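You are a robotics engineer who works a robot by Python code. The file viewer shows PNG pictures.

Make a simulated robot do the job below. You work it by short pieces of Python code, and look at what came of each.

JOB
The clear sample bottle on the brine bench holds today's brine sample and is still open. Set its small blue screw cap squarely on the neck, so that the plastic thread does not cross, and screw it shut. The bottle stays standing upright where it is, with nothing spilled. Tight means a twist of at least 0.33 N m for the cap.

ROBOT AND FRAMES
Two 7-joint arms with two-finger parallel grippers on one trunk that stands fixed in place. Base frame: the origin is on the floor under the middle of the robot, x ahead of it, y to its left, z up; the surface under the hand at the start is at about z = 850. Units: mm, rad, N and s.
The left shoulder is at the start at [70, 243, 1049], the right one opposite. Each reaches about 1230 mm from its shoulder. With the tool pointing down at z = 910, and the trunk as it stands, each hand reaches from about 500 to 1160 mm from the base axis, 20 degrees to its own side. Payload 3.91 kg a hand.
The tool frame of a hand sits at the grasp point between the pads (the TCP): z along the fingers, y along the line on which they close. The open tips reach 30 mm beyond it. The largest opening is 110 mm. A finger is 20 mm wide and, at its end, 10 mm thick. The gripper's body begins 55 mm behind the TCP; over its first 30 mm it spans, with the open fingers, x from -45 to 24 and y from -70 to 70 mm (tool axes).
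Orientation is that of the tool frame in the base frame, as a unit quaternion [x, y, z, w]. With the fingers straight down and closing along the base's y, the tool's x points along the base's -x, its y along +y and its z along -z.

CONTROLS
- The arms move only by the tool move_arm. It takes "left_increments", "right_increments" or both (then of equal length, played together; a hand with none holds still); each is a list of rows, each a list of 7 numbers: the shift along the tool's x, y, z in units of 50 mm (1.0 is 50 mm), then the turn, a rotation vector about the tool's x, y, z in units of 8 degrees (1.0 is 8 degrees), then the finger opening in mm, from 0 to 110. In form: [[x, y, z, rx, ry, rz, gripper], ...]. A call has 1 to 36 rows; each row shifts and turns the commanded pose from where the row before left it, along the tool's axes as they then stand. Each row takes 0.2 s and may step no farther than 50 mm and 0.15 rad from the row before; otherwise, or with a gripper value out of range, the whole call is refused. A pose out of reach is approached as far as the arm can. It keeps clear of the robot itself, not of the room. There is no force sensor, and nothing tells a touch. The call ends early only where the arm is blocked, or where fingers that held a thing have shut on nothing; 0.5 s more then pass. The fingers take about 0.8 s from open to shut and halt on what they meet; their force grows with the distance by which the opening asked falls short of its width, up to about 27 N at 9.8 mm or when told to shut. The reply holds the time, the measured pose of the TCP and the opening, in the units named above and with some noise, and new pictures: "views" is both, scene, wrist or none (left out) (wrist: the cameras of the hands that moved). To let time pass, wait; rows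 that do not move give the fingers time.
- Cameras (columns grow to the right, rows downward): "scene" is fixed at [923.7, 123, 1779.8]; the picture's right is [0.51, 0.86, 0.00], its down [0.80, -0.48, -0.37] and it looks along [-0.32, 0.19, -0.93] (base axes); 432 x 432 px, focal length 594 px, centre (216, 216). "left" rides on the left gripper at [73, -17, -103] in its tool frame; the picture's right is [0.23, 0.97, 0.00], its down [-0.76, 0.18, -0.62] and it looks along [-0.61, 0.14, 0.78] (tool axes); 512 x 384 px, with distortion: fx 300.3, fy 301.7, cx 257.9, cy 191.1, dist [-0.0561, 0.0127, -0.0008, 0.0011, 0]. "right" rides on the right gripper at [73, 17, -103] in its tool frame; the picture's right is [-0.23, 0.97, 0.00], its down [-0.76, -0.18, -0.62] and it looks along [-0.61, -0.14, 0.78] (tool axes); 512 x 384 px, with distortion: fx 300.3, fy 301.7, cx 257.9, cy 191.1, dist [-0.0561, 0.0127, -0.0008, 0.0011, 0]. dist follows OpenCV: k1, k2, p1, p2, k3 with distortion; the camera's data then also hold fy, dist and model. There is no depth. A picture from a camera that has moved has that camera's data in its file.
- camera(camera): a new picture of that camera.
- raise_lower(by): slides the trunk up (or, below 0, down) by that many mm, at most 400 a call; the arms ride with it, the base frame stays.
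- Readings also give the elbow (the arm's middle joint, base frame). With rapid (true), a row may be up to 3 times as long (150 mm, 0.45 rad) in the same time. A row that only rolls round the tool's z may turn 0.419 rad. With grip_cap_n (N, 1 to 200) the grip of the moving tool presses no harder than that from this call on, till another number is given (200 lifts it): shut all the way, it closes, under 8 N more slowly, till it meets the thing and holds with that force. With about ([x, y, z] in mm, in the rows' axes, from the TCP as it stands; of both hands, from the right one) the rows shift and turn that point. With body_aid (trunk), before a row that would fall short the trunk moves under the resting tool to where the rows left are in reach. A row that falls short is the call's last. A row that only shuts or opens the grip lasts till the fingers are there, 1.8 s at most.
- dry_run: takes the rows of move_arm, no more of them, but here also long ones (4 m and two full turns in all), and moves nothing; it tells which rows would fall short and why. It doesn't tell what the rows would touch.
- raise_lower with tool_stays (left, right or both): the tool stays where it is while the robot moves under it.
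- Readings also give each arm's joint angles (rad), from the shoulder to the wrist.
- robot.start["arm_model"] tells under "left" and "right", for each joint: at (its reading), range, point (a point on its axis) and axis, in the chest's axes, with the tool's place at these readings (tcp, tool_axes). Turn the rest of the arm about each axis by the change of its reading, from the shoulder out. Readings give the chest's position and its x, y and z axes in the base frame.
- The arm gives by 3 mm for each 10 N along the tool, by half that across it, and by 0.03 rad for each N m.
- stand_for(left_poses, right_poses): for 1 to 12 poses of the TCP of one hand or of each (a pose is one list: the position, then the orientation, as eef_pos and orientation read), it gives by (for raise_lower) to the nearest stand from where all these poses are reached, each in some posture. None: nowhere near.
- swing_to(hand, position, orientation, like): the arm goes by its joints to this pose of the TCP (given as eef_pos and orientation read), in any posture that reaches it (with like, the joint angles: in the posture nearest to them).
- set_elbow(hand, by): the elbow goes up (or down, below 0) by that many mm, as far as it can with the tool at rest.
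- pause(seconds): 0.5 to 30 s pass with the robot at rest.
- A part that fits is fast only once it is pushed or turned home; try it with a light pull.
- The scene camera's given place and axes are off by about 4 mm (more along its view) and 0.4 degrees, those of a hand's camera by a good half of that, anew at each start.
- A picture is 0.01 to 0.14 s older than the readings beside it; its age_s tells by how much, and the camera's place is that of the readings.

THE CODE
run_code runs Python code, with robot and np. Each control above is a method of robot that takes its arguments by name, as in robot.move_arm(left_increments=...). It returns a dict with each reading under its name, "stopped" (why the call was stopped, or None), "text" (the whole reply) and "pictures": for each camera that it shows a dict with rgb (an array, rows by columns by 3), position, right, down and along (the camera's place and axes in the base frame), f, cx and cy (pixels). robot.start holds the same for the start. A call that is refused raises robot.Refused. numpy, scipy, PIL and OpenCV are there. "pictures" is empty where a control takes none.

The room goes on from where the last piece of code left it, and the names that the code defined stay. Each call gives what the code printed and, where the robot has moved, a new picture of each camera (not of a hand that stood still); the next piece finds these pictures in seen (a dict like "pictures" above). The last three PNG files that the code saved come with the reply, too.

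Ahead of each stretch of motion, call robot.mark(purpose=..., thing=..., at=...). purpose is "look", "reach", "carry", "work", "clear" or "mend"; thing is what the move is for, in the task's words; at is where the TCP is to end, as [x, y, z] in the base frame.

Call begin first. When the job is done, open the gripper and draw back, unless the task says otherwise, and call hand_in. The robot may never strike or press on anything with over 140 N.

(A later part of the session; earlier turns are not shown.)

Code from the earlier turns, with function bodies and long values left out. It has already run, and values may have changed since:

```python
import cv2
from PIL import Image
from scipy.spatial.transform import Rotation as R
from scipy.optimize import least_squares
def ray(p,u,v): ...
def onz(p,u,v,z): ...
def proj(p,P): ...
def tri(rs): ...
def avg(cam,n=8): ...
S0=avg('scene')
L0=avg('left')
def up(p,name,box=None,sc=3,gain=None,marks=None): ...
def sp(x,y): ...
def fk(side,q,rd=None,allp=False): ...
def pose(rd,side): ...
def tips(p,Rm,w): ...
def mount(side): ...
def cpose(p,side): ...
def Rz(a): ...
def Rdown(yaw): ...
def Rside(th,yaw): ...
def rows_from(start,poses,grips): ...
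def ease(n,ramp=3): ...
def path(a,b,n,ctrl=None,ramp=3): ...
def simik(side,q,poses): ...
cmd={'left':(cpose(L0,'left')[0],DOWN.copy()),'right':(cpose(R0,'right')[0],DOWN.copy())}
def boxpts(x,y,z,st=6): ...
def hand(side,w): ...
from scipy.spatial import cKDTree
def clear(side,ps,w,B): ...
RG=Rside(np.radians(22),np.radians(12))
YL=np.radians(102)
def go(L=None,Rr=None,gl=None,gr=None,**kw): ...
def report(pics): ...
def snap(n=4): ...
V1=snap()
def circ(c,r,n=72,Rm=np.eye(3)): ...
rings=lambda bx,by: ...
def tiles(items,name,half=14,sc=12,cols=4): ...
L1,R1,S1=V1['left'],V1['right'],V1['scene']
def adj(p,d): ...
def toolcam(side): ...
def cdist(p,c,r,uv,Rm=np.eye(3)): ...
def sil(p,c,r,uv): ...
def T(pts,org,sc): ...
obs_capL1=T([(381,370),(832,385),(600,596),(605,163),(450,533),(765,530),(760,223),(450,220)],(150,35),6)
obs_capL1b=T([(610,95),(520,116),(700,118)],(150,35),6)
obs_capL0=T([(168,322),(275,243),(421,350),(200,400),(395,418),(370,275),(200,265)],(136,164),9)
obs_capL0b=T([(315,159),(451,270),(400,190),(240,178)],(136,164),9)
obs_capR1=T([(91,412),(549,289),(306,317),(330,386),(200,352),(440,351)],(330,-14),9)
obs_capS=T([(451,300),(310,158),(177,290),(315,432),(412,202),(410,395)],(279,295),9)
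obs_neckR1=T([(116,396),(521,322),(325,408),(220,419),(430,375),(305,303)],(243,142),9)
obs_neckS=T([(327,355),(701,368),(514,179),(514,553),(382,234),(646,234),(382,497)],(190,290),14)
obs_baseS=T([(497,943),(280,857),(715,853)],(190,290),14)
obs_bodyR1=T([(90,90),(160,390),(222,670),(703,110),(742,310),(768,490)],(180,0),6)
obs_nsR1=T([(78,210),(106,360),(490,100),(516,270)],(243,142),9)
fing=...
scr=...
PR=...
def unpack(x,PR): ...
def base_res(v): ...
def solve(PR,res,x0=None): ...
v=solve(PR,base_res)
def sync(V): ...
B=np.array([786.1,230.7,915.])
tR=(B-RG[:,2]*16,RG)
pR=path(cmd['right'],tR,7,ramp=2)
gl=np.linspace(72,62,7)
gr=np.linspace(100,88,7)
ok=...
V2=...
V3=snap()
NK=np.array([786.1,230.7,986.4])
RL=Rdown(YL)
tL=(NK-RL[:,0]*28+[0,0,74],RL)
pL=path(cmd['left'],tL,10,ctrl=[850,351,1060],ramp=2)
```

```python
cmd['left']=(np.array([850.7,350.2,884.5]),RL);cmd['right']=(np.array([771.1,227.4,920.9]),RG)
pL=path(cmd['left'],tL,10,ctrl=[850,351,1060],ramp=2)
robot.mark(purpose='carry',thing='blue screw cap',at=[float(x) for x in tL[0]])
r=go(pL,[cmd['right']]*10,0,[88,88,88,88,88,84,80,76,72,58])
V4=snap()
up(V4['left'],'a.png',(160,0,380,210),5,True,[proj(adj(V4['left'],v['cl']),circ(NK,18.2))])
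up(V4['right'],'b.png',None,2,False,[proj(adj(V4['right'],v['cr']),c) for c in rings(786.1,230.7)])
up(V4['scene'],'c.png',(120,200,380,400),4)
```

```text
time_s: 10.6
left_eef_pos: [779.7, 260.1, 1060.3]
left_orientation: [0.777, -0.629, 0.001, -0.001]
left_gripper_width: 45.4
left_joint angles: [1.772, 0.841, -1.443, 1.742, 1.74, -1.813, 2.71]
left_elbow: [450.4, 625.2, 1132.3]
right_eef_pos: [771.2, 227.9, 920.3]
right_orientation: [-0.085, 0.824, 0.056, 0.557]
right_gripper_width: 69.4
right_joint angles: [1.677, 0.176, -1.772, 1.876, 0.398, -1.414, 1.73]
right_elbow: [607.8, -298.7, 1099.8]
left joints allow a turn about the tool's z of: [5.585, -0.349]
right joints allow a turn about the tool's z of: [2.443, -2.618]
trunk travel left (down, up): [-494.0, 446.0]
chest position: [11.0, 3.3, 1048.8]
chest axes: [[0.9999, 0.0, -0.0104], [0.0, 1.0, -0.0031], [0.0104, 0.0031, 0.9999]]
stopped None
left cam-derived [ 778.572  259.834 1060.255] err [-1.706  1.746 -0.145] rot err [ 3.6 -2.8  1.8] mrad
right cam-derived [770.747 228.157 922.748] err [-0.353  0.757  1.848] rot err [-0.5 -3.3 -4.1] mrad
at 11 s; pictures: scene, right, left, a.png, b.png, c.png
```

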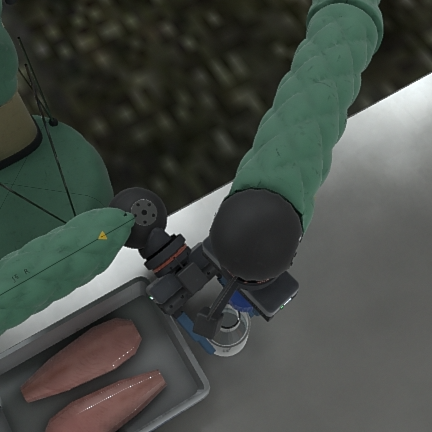

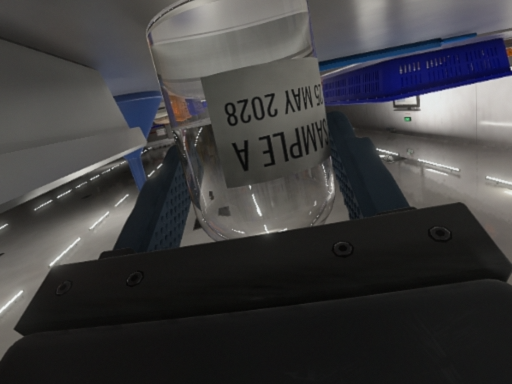

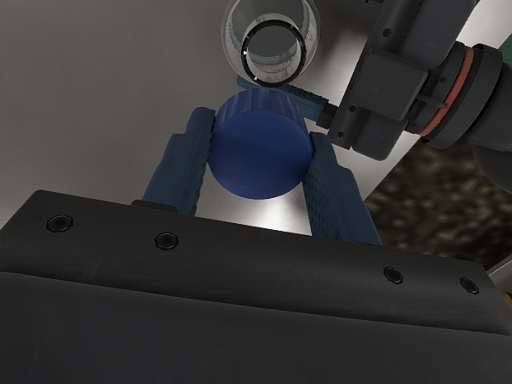

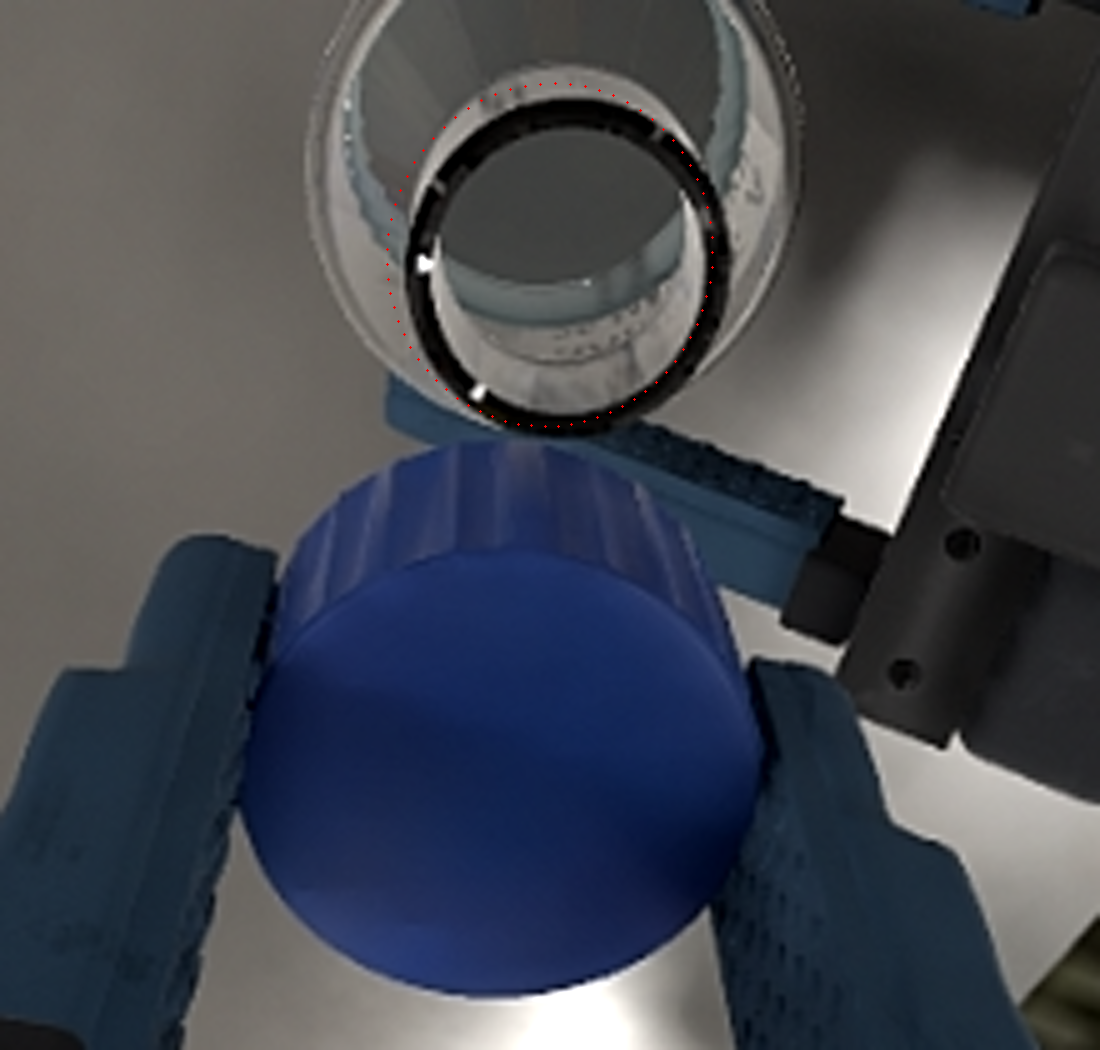

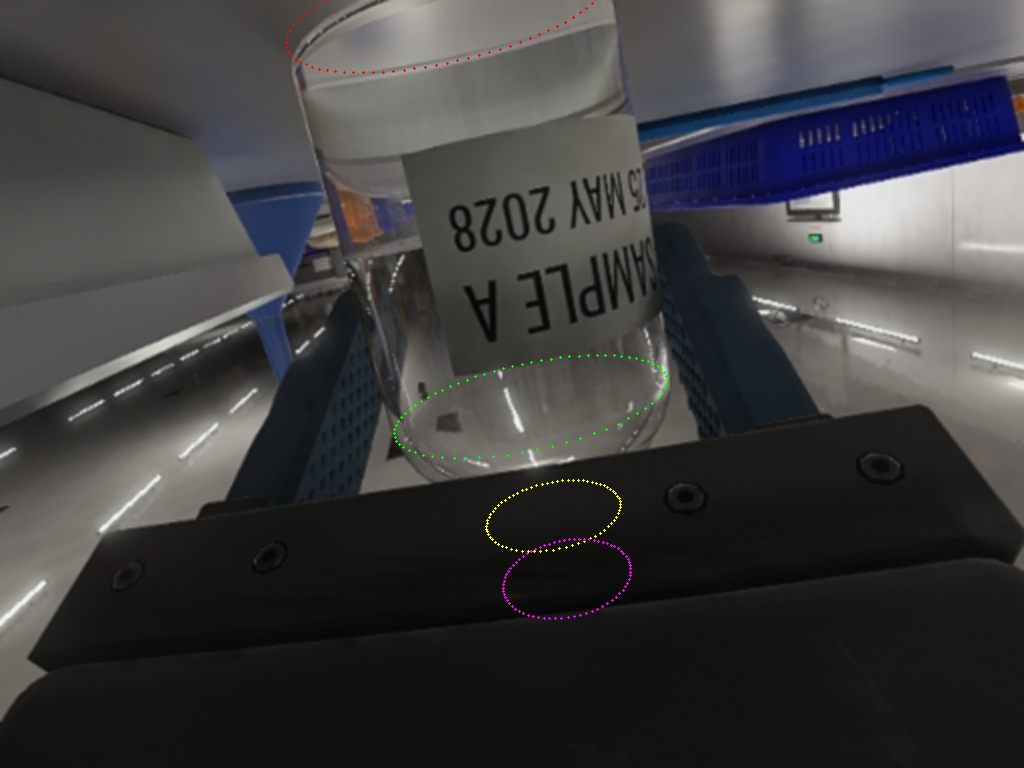

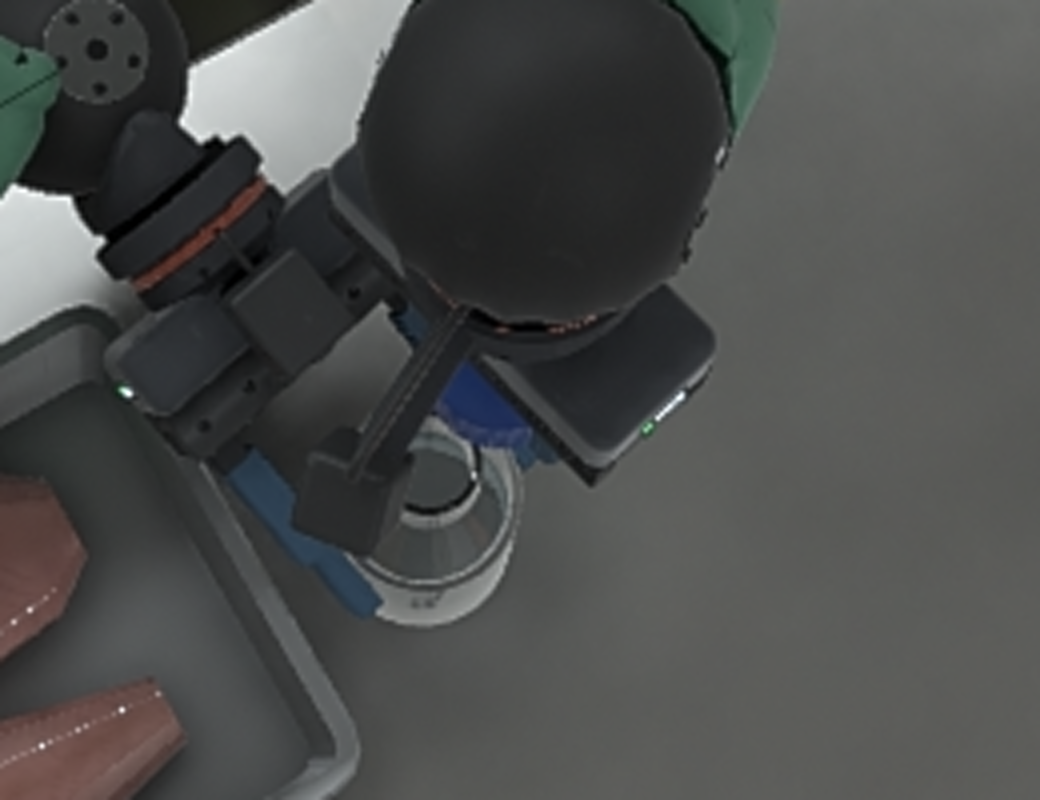

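```python
def meas(n=3):
    out={'left':[],'right':[]};rs=[]
    for i in range(n):
        r=robot.pause(seconds=0.5);rs.append(r)
        for sd in out:
            out[sd].append(pose(r,sd));out[sd].append(cpose(robot.camera(camera=sd)['pictures'][sd],sd))
    res={}
    for sd in out:
        P=np.array([a for a,b in out[sd]]);E=np.array([R.from_matrix(b@cmd[sd][1].T).as_rotvec() for a,b in out[sd]])
        print(sd,'pos',P.mean(0).round(2),'sd',P.std(0).round(2),'err',(P.mean(0)-cmd[sd][0]).round(2),'rot',(E.mean(0)*1e3).round(1),'sd',(E.std(0)*1e3).round(1),'w',rs[-1][sd+'_gripper_width'])
        print('  q',np.mean([r[sd+'_joint angles'] for r in rs],0).round(4))
        res[sd]=(P.mean(0),R.from_rotvec(E.mean(0)).as_matrix()@cmd[sd][1])
    return res
M4=meas(3);V4=snap()
from scipy.ndimage import map_coordinates,gaussian_filter
def edges(img,q,c,r,angs,w=4,sign=0):
    out=[]
    for a in np.radians(angs):
        e=np.array([np.cos(a),np.sin(a),0]);t=np.array([-np.sin(a),np.cos(a),0])
        p0,p1,p2=proj(q,[c+r*e,c+r*e+.1*t,c+(r+.1)*e]);d=p1-p0;n=np.array([d[1],-d[0]]);n/=np.linalg.norm(n);n*=np.sign(n@(p2-p0))
        ts=np.arange(-w,w+.01,.1);pts=p0+ts[:,None]*n
        g=np.gradient(map_coordinates(img,[pts[:,1]-.5,pts[:,0]-.5],order=3));g=abs(g) if sign==0 else g*sign
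        out.append(pts[g.argmax()])
    return np.array(out)
TC=adj(toolcam('left'),v['cl'])
im=V4['left']['rgb'];gray=gaussian_filter(im.mean(2),.6);blue=gaussian_filter(im[...,2]-im[...,0],.6)
c0=onz(TC,160+568/5,268/5,74)
en=edges(gray,TC,c0,18.2,np.arange(-130,131,10),3,1)
f=least_squares(lambda x:cdist(TC,[x[0],x[1],74],x[2],en),[*c0[:2],18.2],loss='soft_l1',f_scale=.3);print('neck z=74',f.x,f.fun.std())
for z in(72,76): print(z,least_squares(lambda x:cdist(TC,[x[0],x[1],z],x[2],en),[*c0[:2],18.2],loss='soft_l1',f_scale=.3).x)
et=np.vstack([edges(blue,TC,np.array([0.8,0,9]),23.3,np.arange(130,250,8),3,-1),T([(500,547),(400,567),(310,630),(600,570),(690,635)],(160,0),5)])
eb=edges(blue,TC,np.array([0.8,0,34]),23.4,np.arange(-75,-30,6),3,-1)
eb=np.vstack([eb,T([(500,439),(570,450)],(160,0),5)])
for z in (8,9,10):
    g=least_squares(lambda x:np.r_[cdist(TC,[x[0],x[1],z],x[2],et),cdist(TC,[x[0],x[1],x[3]],x[2],eb)],[0.8,0,23.3,34],loss='soft_l1',f_scale=.3);print('cap',z,g.x,g.fun.std())
up(V4['left'],'a.png',(160,0,380,210),5,True,[en,et,eb])
print('neck base',M4['left'][0]+M4['left'][1]@np.array([*f.x[:2],74]))
```

```text
left pos [ 779.33  260.25 1060.18] sd [0.57 0.16 0.02] err [-0.95  2.16 -0.22] rot [ 1.9 -2.6  1. ] sd [1.6 0.2 0.6] w 45.4
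  q [ 1.772  0.841 -1.443  1.742  1.74  -1.813  2.71 ]
right pos [770.97 228.07 921.52] sd [0.23 0.17 1.22] err [-0.13  0.67  0.62] rot [-0.3 -2.6 -4.1] sd [0.  0.6 0.2] w 69.4
  q [ 1.677  0.176 -1.772  1.876  0.398 -1.414  1.73 ]
left cam-derived [ 778.758  260.132 1060.158] err [-1.52   2.044 -0.242] rot err [ 3.5 -2.5  1.6] mrad
right cam-derived [770.748 228.174 922.739] err [-0.352  0.774  1.839] rot err [-0.3 -3.2 -3.9] mrad
neck z=74 [29.481  1.711 18.282] 0.1518460273084318
72 [29.952  1.493 18.077]
76 [29.011  1.93  18.487]
cap 8 [ 1.418 -0.355 22.924 33.239] 0.4484449314515737
cap 9 [ 0.795 -0.2   23.128 34.464] 0.44844494508680643
cap 10 [ 0.172 -0.045 23.332 35.689] 0.4484449333164569
neck base [784.004 231.2   986.137]
at 12 s; pictures: scene, a.png
```

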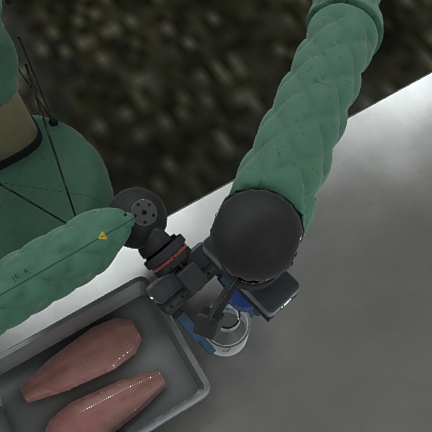

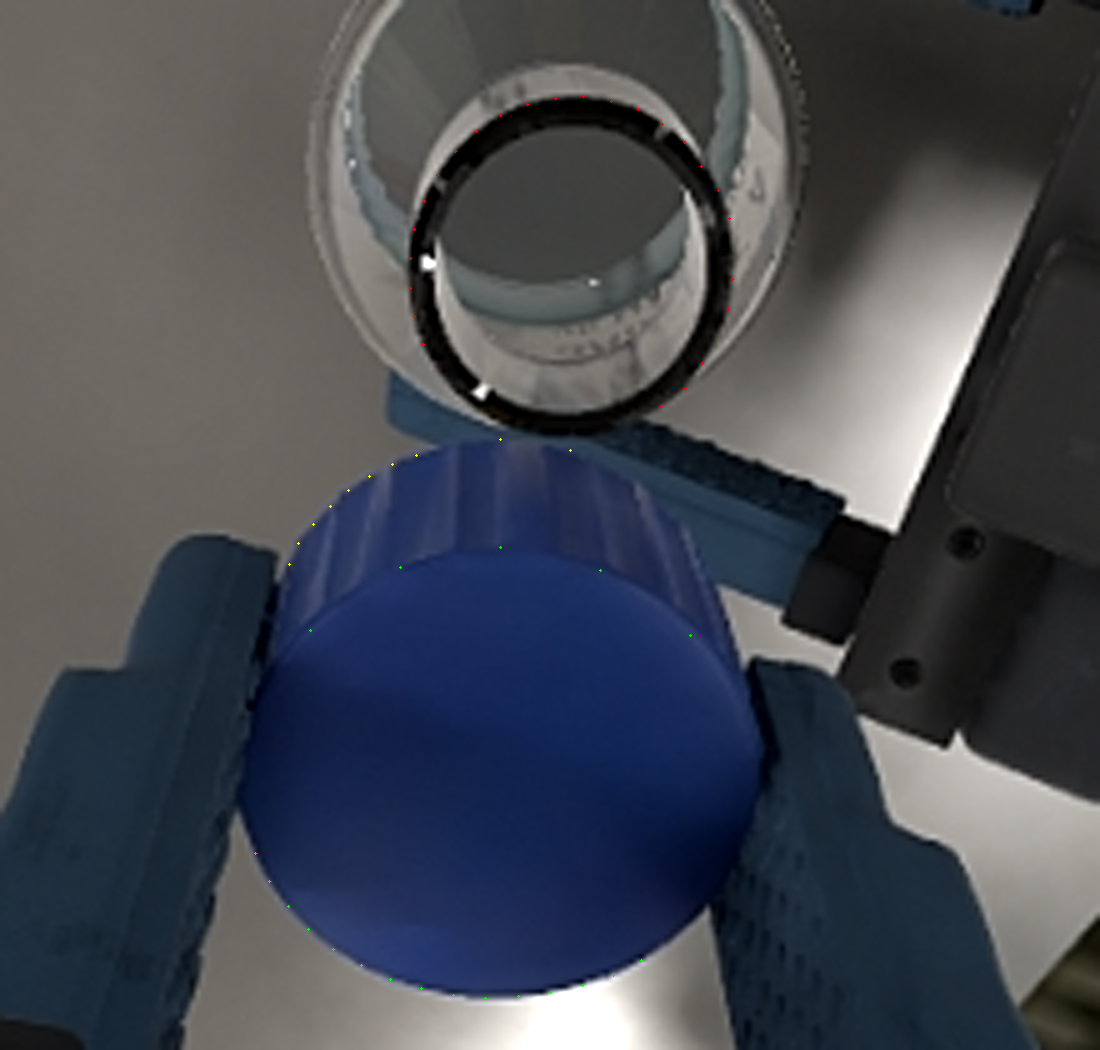

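```python
p4=cmd['left'][0].copy()
tL=(p4+RL@np.array([28.8,1.9,33.]),RL)
pL=path(cmd['left'],tL,5,ctrl=p4+RL@np.array([26,1.7,8.]),ramp=2)
robot.mark(purpose='carry',thing='blue screw cap',at=[float(x) for x in tL[0]])
r=go(pL,None,0)
V5=snap()
nk=np.array([0.7,-0.2,41.])
up(V5['left'],'a.png',(170,0,480,210),4,True,[proj(TC,circ(nk,18.2)),proj(TC,circ(nk+[0,0,47],34.6)),proj(TC,circ(nk+[0,0,135],34.6))])
nk=np.array([29.5,1.7,74.])
up(V4['left'],'b.png',(170,0,480,210),4,True,[proj(TC,circ(nk,18.2)),proj(TC,circ(nk+[0,0,47],34.6)),proj(TC,circ(nk+[0,0,135],34.6))])
up(V5['scene'],'c.png',(120,200,380,400),4)
```

```text
time_s: 13.5
left_eef_pos: [783.1, 230.2, 1027.8]
left_orientation: [0.777, -0.629, 0.001, -0.001]
left_gripper_width: 45.4
left_joint angles: [1.731, 0.808, -1.45, 1.754, 1.712, -1.777, 2.747]
left_elbow: [465.7, 607.3, 1120.2]
right_eef_pos: [771.3, 227.9, 920.3]
right_orientation: [-0.085, 0.824, 0.057, 0.557]
right_gripper_width: 69.4
right_joint angles: [1.677, 0.176, -1.772, 1.876, 0.398, -1.414, 1.73]
right_elbow: [607.8, -298.7, 1099.8]
left joints allow a turn about the tool's z of: [5.585, -0.175]
trunk travel left (down, up): [-494.0, 446.0]
chest position: [11.2, 3.3, 1048.8]
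chest axes: [[0.9999, -0.0001, -0.0106], [0.0, 1.0, -0.0031], [0.0106, 0.0031, 0.9999]]
stopped None
left cam-derived [ 783.905  232.246 1028.188] err [-0.503  2.723  0.788] rot err [ 4.1 -2.9  0.2] mrad
right cam-derived [770.75  228.176 922.732] err [-0.35   0.776  1.832] rot err [-0.2 -3.1 -3.9] mrad
at 14 s; pictures: scene, left, a.png, b.png, c.png
```

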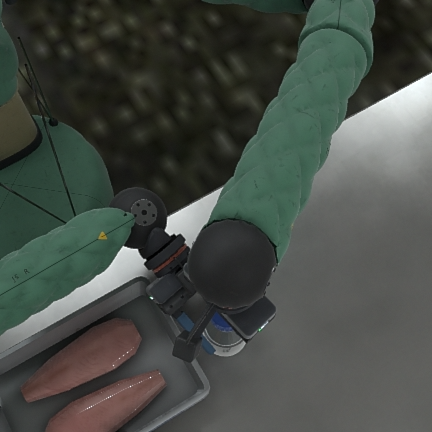

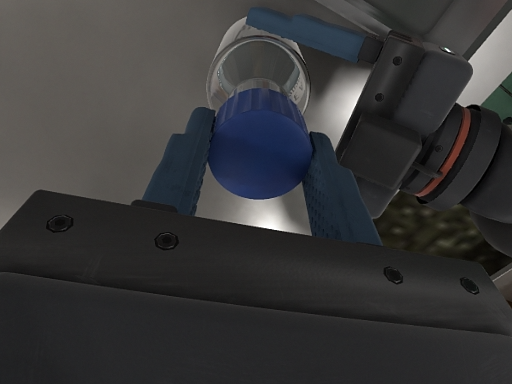

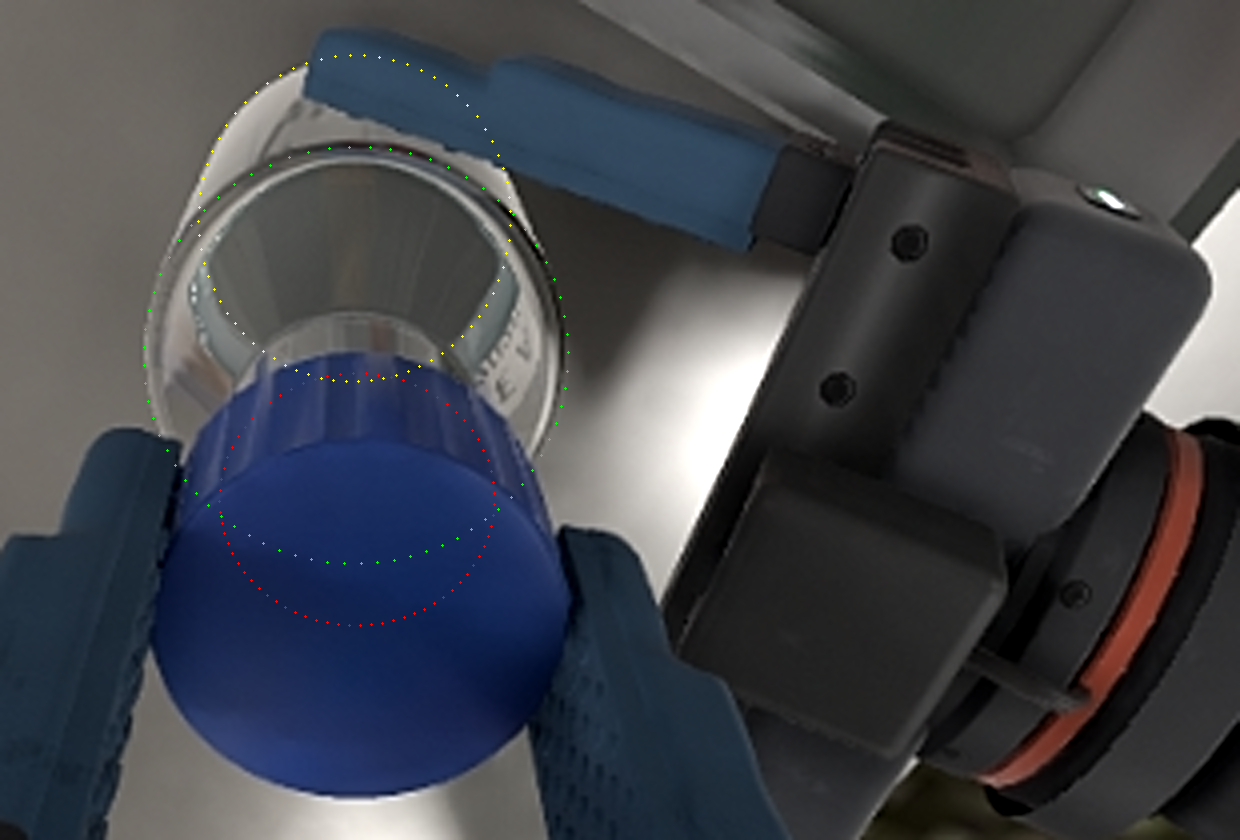

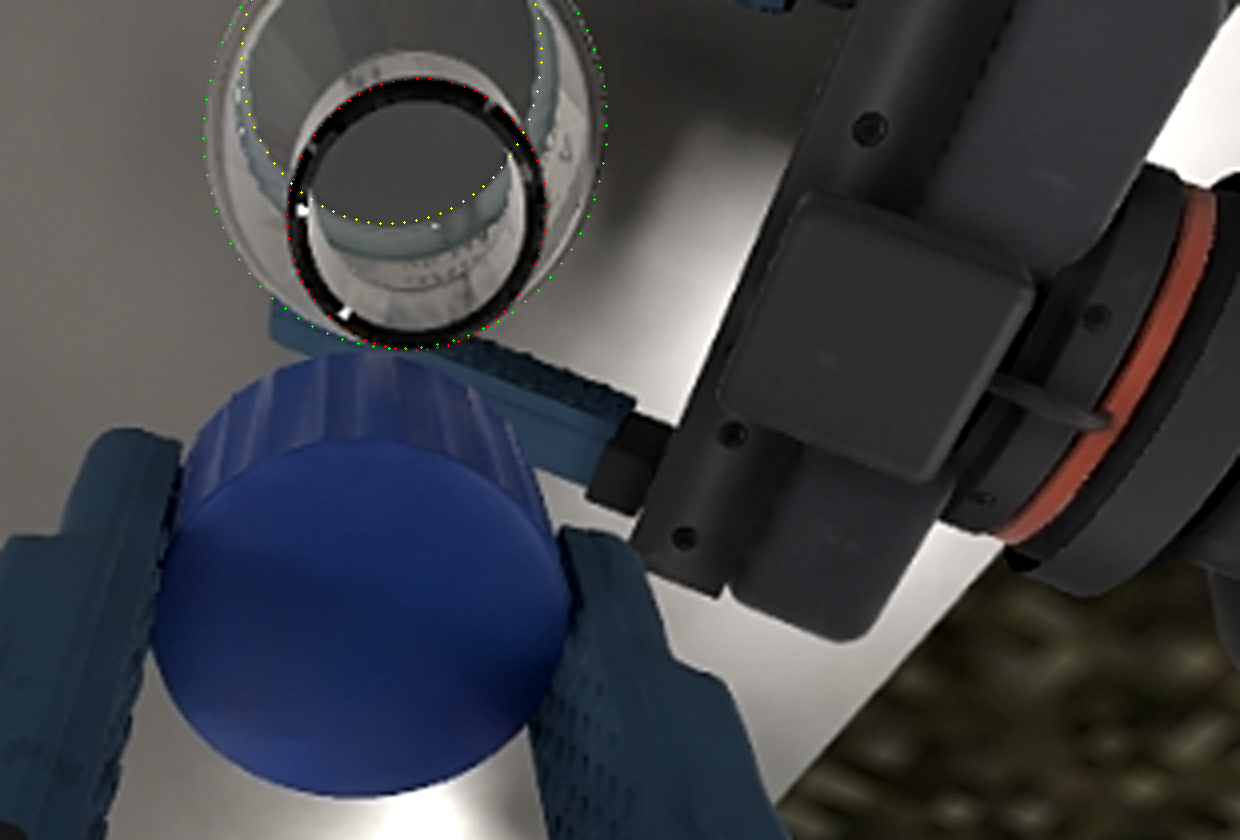

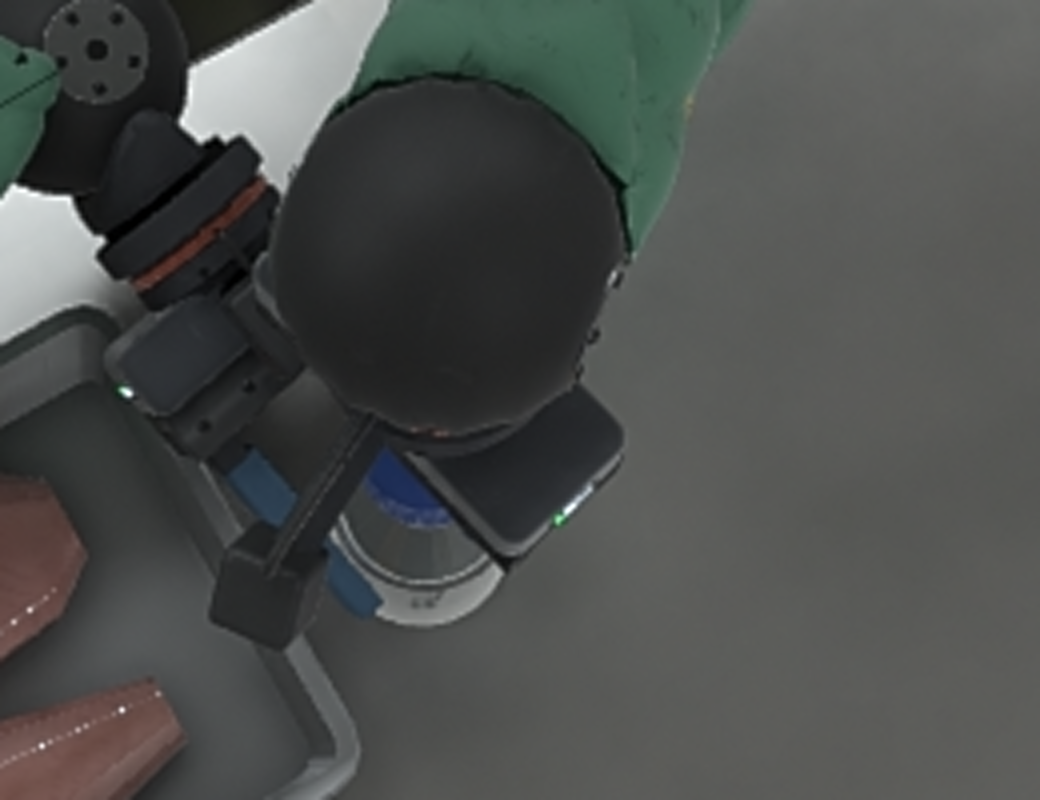

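```python
p5=cmd['left'][0].copy()
tL=(p5+RL@np.array([0.2,0,18.]),RL)
robot.mark(purpose='carry',thing='blue screw cap',at=[float(x) for x in p5+[0,0,-24]])
r=go(path(cmd['left'],tL,4,ramp=1),None,0)
V6=snap()
pr,Rr_=cmd['right']
SCR=pr+np.array([[-23.7,-45.7,-63.9],[-23.7,-25.06,-63.9]])@RG.T
def blob(p,uv,rad=6):
    g=p['rgb'].mean(2);u,v_=uv
    for i in range(6):
        yy,xx=np.mgrid[0:g.shape[0],0:g.shape[1]]+.5;d=np.hypot(xx-u,yy-v_)
        bg=np.percentile(g[(d>rad)&(d<rad+2)],25);w=np.clip(bg*.8-g,0,bg*.2)*(d<rad+1)
        u,v_=(w*xx).sum()/w.sum(),(w*yy).sum()/w.sum()
    return np.array([u,v_])
uv5=[blob(V5['left'],a) for a in[(397.3,61),(379.2,97.3)]]
X5=np.array([onz(TC,*a,p5[2]-S[2]) for a,S in zip(uv5,SCR)]);print(X5,(SCR-p5)@RL)
def track(V,guess):
    uv=np.array([blob(V['left'],a,7) for a in proj(TC,X5-guess)])
    f=least_squares(lambda d:(proj(TC,X5-d)-uv).ravel(),guess)
    g=least_squares(lambda d:(proj(TC,X5-[d[0],0,d[1]])-uv).ravel(),[0,guess[2]])
    print('moved',f.x,'with y=0',g.x,g.fun)
track(V6,np.array([0.2,0,18]))
def ov(V,dz,name='a.png'):
    nk=np.array([0.7,-0.2,41.-dz]);up(V['left'],name,(170,0,480,210),4,True,[proj(TC,X5-[0.2,0,dz]),proj(TC,circ(nk+[0,0,47],34.6)),proj(TC,circ(nk+[0,0,135],34.6)),np.vstack([et,eb])])
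ov(V6,18)
```

```text
time_s: 14.8
left_eef_pos: [784.5, 230.2, 1008.7]
left_orientation: [0.777, -0.629, 0.001, -0.002]
left_gripper_width: 45.4
left_joint angles: [1.71, 0.81, -1.456, 1.763, 1.695, -1.759, 2.751]
left_elbow: [465.4, 607.5, 1108.9]
right_eef_pos: [771.5, 227.7, 920.3]
right_orientation: [-0.085, 0.825, 0.056, 0.557]
right_gripper_width: 69.4
right_joint angles: [1.677, 0.176, -1.772, 1.876, 0.396, -1.414, 1.73]
right_elbow: [607.8, -298.7, 1099.8]
left joints allow a turn about the tool's z of: [5.585, -0.175]
trunk travel left (down, up): [-494.0, 446.0]
chest position: [11.3, 3.4, 1048.8]
chest axes: [[0.9999, 0.0, -0.0107], [0.0, 1.0, -0.0031], [0.0107, 0.0031, 0.9999]]
stopped None
left cam-derived [ 784.283  229.585 1007.35 ] err [-0.166  0.258 -2.05 ] rot err [ 3.3 -2.3  2.4] mrad
right cam-derived [771.04  227.982 922.799] err [-0.06   0.582  1.899] rot err [ 1.2 -3.6 -4.3] mrad
[[45.584 64.424 60.588]
 [24.974 64.21  60.588]] [[45.009 63.827 60.588]
 [24.369 63.827 60.588]]
moved [ 0.679  0.445 19.613] with y=0 [ 0.869 18.837] [-0.069  0.086  0.105 -0.086]
at 15 s; pictures: scene, left, a.png
```

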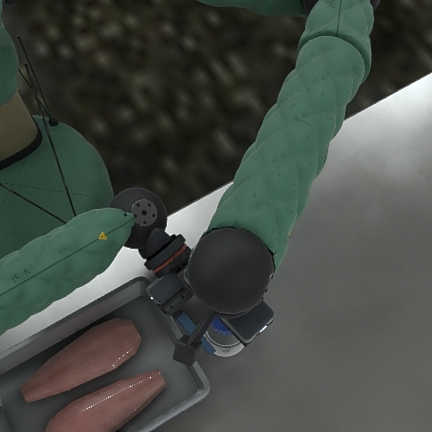

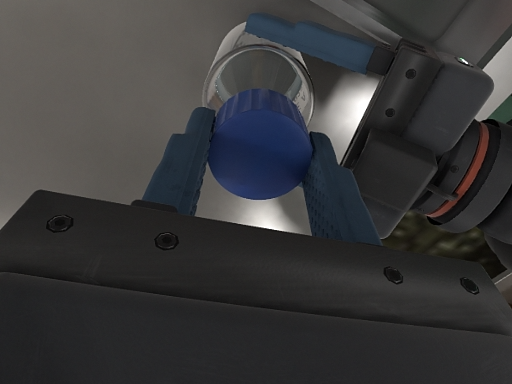

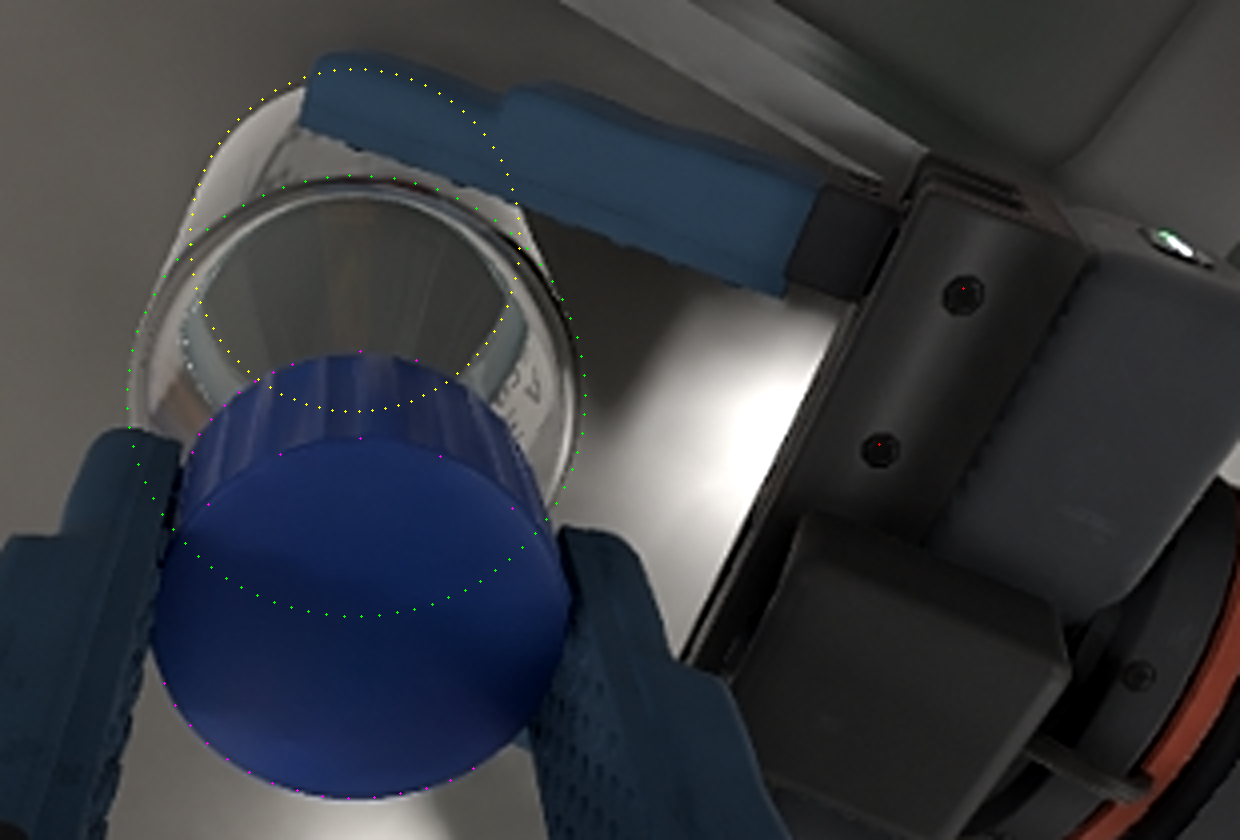

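```python
tL=(p5+RL@np.array([0.0,0,24.]),RL)
r=go(path(cmd['left'],tL,2,ramp=1),None,0)
V7=snap()
track(V7,np.array([0.6,0,23.5]))
ov(V7,24)
def capfit(V):
    im=V['left']['rgb'];bl=gaussian_filter((im[...,2]-im[...,0])/(im.sum(2)+20),.6)
    a=edges(bl,TC,np.array([0.8,0,9]),23.3,np.arange(135,230,8),4,-1);b=edges(bl,TC,np.array([0.8,0,34]),23.4,np.arange(-65,50,6),4,-1)
    print('far top edge',cdist(TC,[.8,-.2,9],23.13,a).mean().round(2),'near bottom edge',cdist(TC,[.8,-.2,34.46],23.13,b).mean().round(2))
for V in(V3,V5,V6,V7): capfit(V)
```

```text
time_s: 15.4
left_eef_pos: [784.8, 230.5, 1005.3]
left_orientation: [0.778, -0.629, 0.0, -0.001]
left_gripper_width: 45.4
left_joint angles: [1.705, 0.812, -1.457, 1.766, 1.691, -1.756, 2.751]
left_elbow: [464.7, 610.0, 1108.4]
right_eef_pos: [770.6, 226.8, 921.9]
right_orientation: [-0.084, 0.825, 0.057, 0.556]
right_gripper_width: 69.3
right_joint angles: [1.677, 0.176, -1.772, 1.876, 0.398, -1.414, 1.73]
right_elbow: [608.2, -302.4, 1097.5]
left joints allow a turn about the tool's z of: [5.585, -0.175]
trunk travel left (down, up): [-494.0, 446.0]
chest position: [10.9, 3.3, 1049.0]
chest axes: [[0.9999, -0.0001, -0.0103], [0.0, 1.0, -0.003], [0.0103, 0.003, 0.9999]]
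stopped None
left cam-derived [ 781.853  230.721 1005.712] err [-2.555  1.198  2.312] rot err [ 1.9 -0.6  3.3] mrad
right cam-derived [770.785 227.584 922.94 ] err [-0.315  0.184  2.04 ] rot err [ 1.3 -2.3 -5. ] mrad
moved [ 0.115  0.294 22.774] with y=0 [ 0.238 22.273] [ 0.11   0.142 -0.097 -0.15 ]
far top edge 0.09 near bottom edge 0.52
far top edge 0.17 near bottom edge 0.52
far top edge -0.07 near bottom edge 0.78
far top edge 0.1 near bottom edge 0.51
at 15 s; pictures: scene, left, a.png
```

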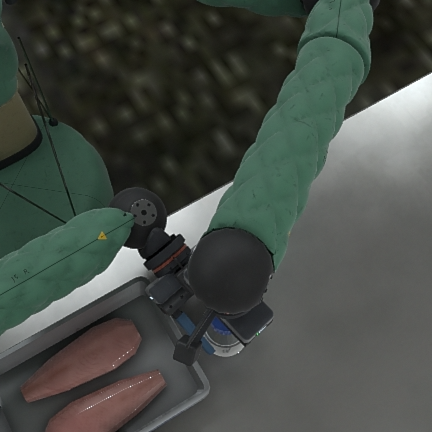

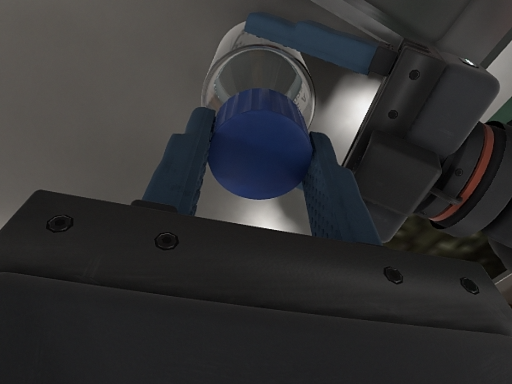

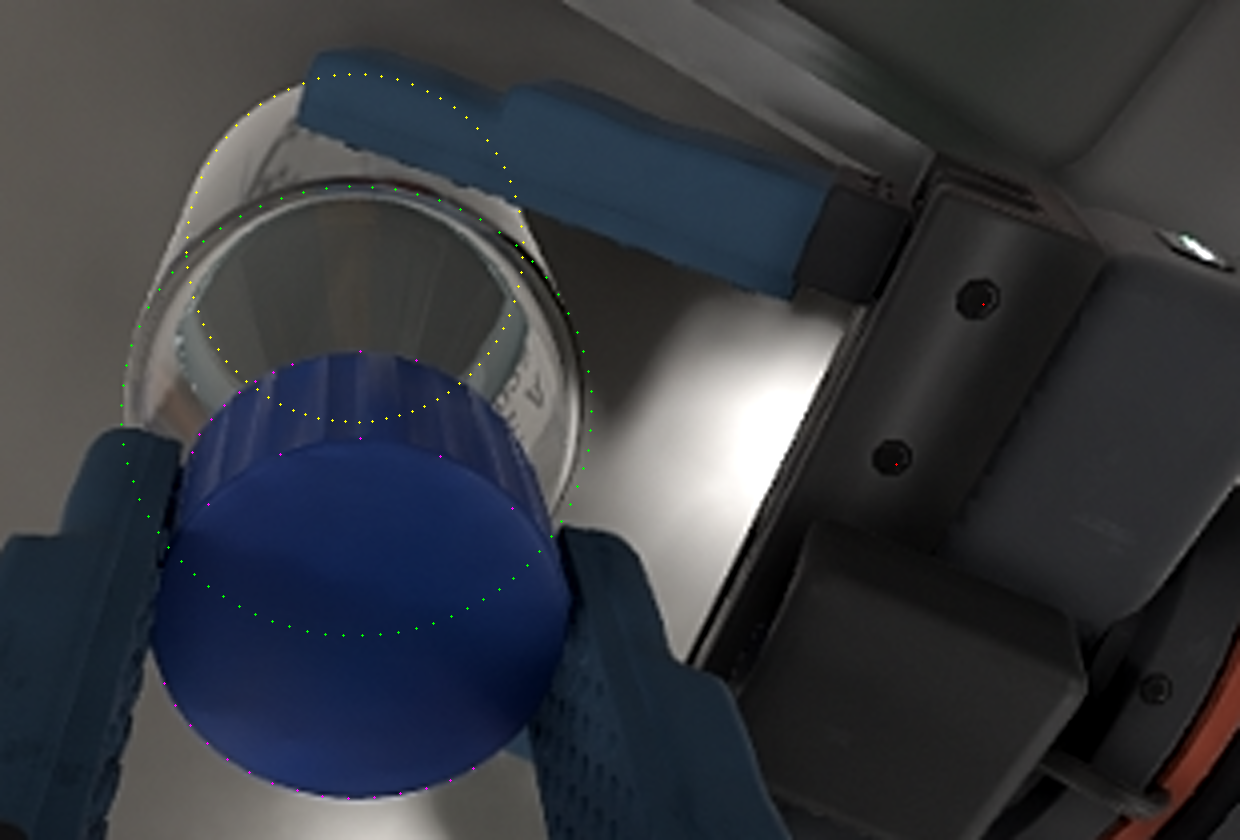

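```python
ecc=np.array([0.7,-0.2,0]);AX=cmd['left'][0]+RL@ecc
ang=0.;dzs=0.
def screw(da,pitch=3.0,grip=0,step=0.146):
    global ang,dzs
    n=int(np.ceil(abs(da)/step));ps=[]
    for i in range(1,n+1):
        a=ang+da*i/n;Rm=Rdown(YL-a);ps.append((AX-Rm@ecc-[0,0,dzs+pitch*da*i/n/2/np.pi],Rm))
    r=go(ps,None,grip);ang+=da;dzs+=pitch*da/2/np.pi;return r
def shift(a,b,box):
    A=a['rgb'].mean(2).astype(np.float32);Bq=b['rgb'].mean(2).astype(np.float32)
    t=A[box[1]:box[3],box[0]:box[2]];m=cv2.matchTemplate(Bq,t,cv2.TM_CCOEFF_NORMED);y,x=np.unravel_index(m.argmax(),m.shape)
    W=np.array([[1,0,x],[0,1,y]],np.float32)
    try: cc,W=cv2.findTransformECC(t,Bq,W,cv2.MOTION_TRANSLATION,(3,50,1e-5),None,3)
    except Exception: cc=-1
    return (W[:,2]-box[:2]).round(2),round(float(cc),2)
def rshift(Va,Vb):
    for nm,bx in[('far R',(385,88,440,125)),('far L',(10,205,100,245)),('crate',(400,45,490,85)),('label',(222,85,305,175))]: print(nm,*shift(Va['right'],Vb['right'],bx),end='; ')
    print()
robot.mark(purpose='work',thing='blue screw cap',at=[float(x) for x in AX-[0,0,2]])
r=screw(np.pi)
V8=snap()
for V in(V5,V6,V7,V8): rshift(V4,V)
up(V8['left'],'a.png',(60,0,400,230),4,True,[proj(TC,circ([0.7,-0.2,41-22.3+47],34.6)),proj(TC,circ([0.7,-0.2,41-22.3+135],34.6)),np.vstack([et,eb])])
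```

```text
time_s: 20.3
left_eef_pos: [785.0, 229.3, 1004.1]
left_orientation: [0.627, 0.779, 0.004, 0.002]
left_gripper_width: 45.4
left_joint angles: [1.644, 0.805, -1.377, 1.768, 1.651, -1.798, -0.379]
left_elbow: [468.3, 608.7, 1085.9]
right_eef_pos: [771.3, 226.5, 922.2]
right_orientation: [-0.084, 0.825, 0.058, 0.556]
right_gripper_width: 69.2
right_joint angles: [1.677, 0.178, -1.768, 1.876, 0.398, -1.415, 1.731]
right_elbow: [607.9, -305.9, 1098.3]
left joints allow a turn about the tool's z of: [2.443, -3.316]
trunk travel left (down, up): [-494.0, 446.0]
chest position: [9.7, 2.6, 1048.6]
chest axes: [[0.9999, 0.0, -0.0103], [0.0, 1.0, -0.0029], [0.0103, 0.0029, 0.9999]]
stopped None
left cam-derived [ 785.556  228.819 1002.572] err [0.466 0.582 0.672] rot err [  2.5 -10.5   5.8] mrad
right cam-derived [770.713 227.776 922.161] err [-0.387  0.376  1.261] rot err [ 3.9 -2.3 -8.5] mrad
far R [ 0.02 -0.01] 1.0; far L [0.05 0.03] 1.0; crate [ 0.03 -0.04] 1.0; label [-0.03  0.02] 1.0; 
far R [ 0.1  -0.42] 0.99; far L [-0.1   0.35] 1.0; crate [ 0.2  -0.53] 0.99; label [-0.04  0.02] 0.99; 
far R [ 0.36 -0.39] 0.99; far L [0.46 0.23] 1.0; crate [ 0.49 -0.58] 0.99; label [-0.21 -0.56] 0.99; 
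far R [ 1.6  -0.75] 0.99; far L [1.67 0.56] 1.0; crate [ 1.69 -1.03] 0.99; label [ 0.09 -0.03] 0.99;
at 20 s; pictures: scene, left, a.png
```

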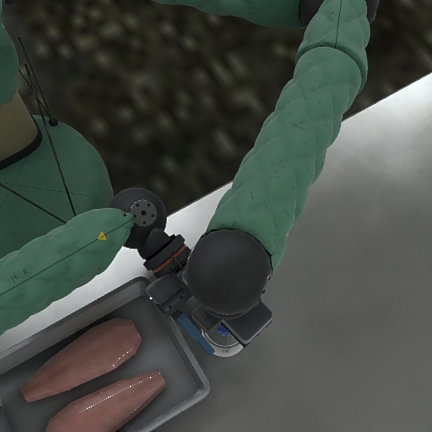

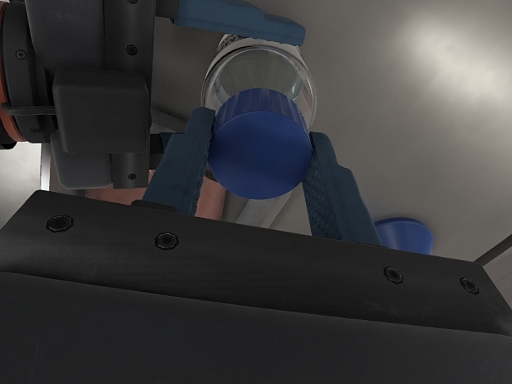

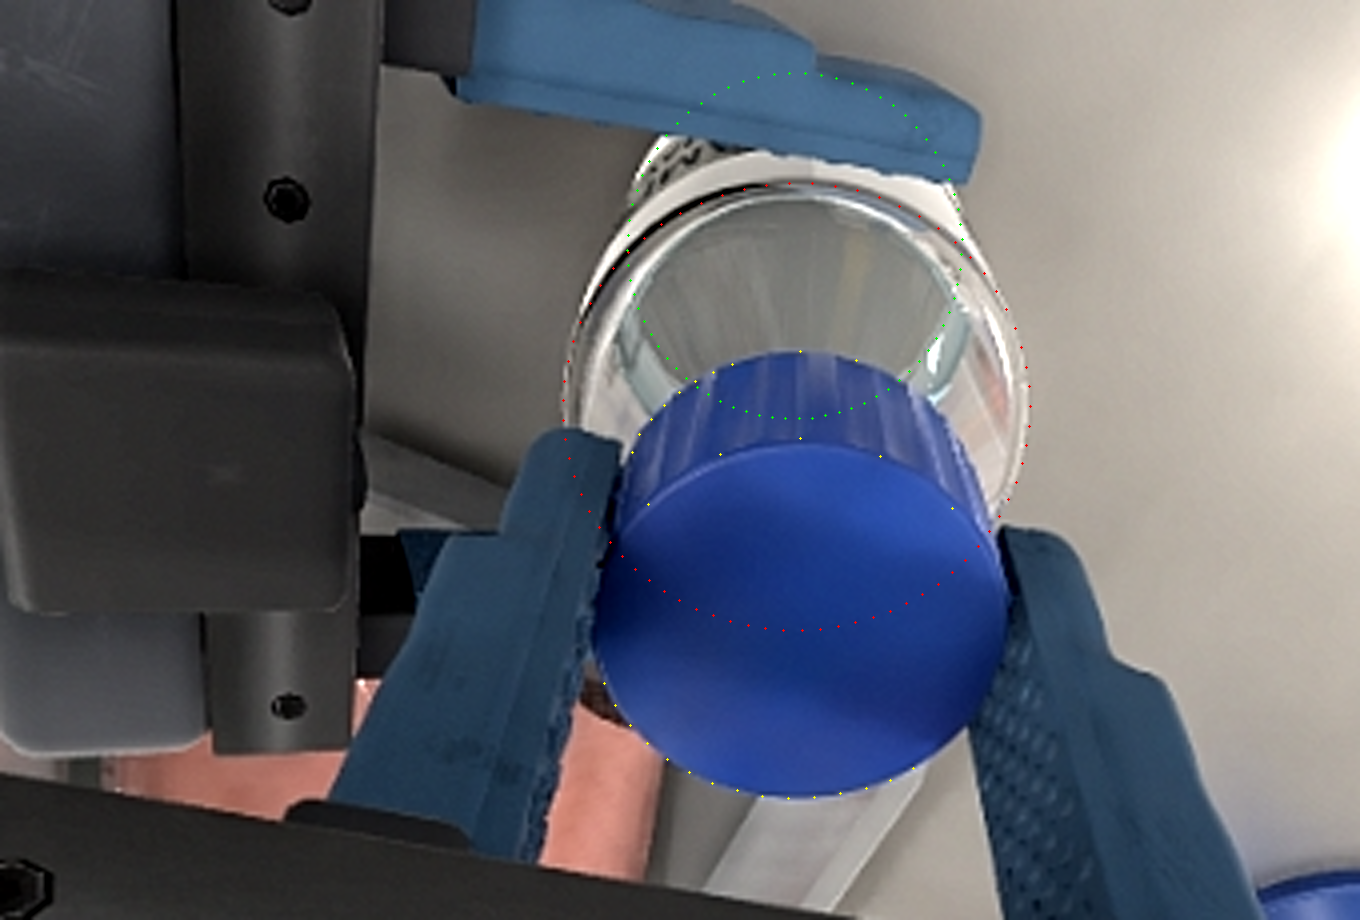

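```python
r=screw(np.pi/2)
V9=snap()
rshift(V4,V9)
def unwrap(V):
    a=np.radians(np.arange(-75,55,.125));z=np.linspace(36,6,110)
    A,Z=np.meshgrid(a,z);uv=proj(TC,np.c_[(.8+23.2*np.cos(A)).ravel(),(-.2+23.2*np.sin(A)).ravel(),Z.ravel()])
    im=np.stack([map_coordinates(V['left']['rgb'][...,c],[uv[:,1]-.5,uv[:,0]-.5],order=3).reshape(A.shape) for c in range(3)],2)
    lo,hi=np.percentile(im[20:90],[0,99.8]);return np.clip((im-lo)/(hi-lo)*255,0,255).astype(np.uint8)
Image.fromarray(np.vstack([unwrap(V) for V in(V3,V5,V7,V8,V9)])).save('b.png')
def ov2(V,dz=22.3): up(V['left'],'a.png',(90,0,430,230),4,True,[proj(TC,circ([0.7,-0.2,41-dz+47],34.6)),proj(TC,circ([0.7,-0.2,41-dz+135],34.6)),np.vstack([et,eb])])
ov2(V9)
```

```text
time_s: 22.9
left_eef_pos: [783.1, 229.6, 1001.9]
left_orientation: [0.994, 0.109, 0.001, 0.001]
left_gripper_width: 45.4
left_joint angles: [1.618, 0.803, -1.342, 1.766, 1.648, -1.813, -1.948]
left_elbow: [472.1, 605.8, 1076.2]
right_eef_pos: [769.7, 227.6, 921.0]
right_orientation: [-0.084, 0.825, 0.056, 0.557]
right_gripper_width: 69.2
right_joint angles: [1.677, 0.176, -1.768, 1.876, 0.4, -1.417, 1.728]
right_elbow: [610.0, -301.0, 1100.3]
left joints allow a turn about the tool's z of: [0.873, -4.887]
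trunk travel left (down, up): [-494.0, 446.0]
chest position: [11.6, 2.8, 1046.5]
chest axes: [[0.9999, 0.0001, -0.0103], [-0.0001, 1.0, -0.0029], [0.0103, 0.0029, 0.9999]]
stopped None
left cam-derived [ 783.857  229.422 1001.923] err [-0.249  0.883  0.773] rot err [-4.4  1.2  9.5] mrad
right cam-derived [770.348 227.354 921.186] err [-0.752 -0.046  0.286] rot err [ 0.8 -4.3 -7.8] mrad
far R [ 0.99 -0.27] 1.0; far L [0.99 0.06] 1.0; crate [ 1.08 -0.42] 0.99; label [ 0.09 -0.06] 0.99;
at 23 s; pictures: scene, left, b.png, a.png
```

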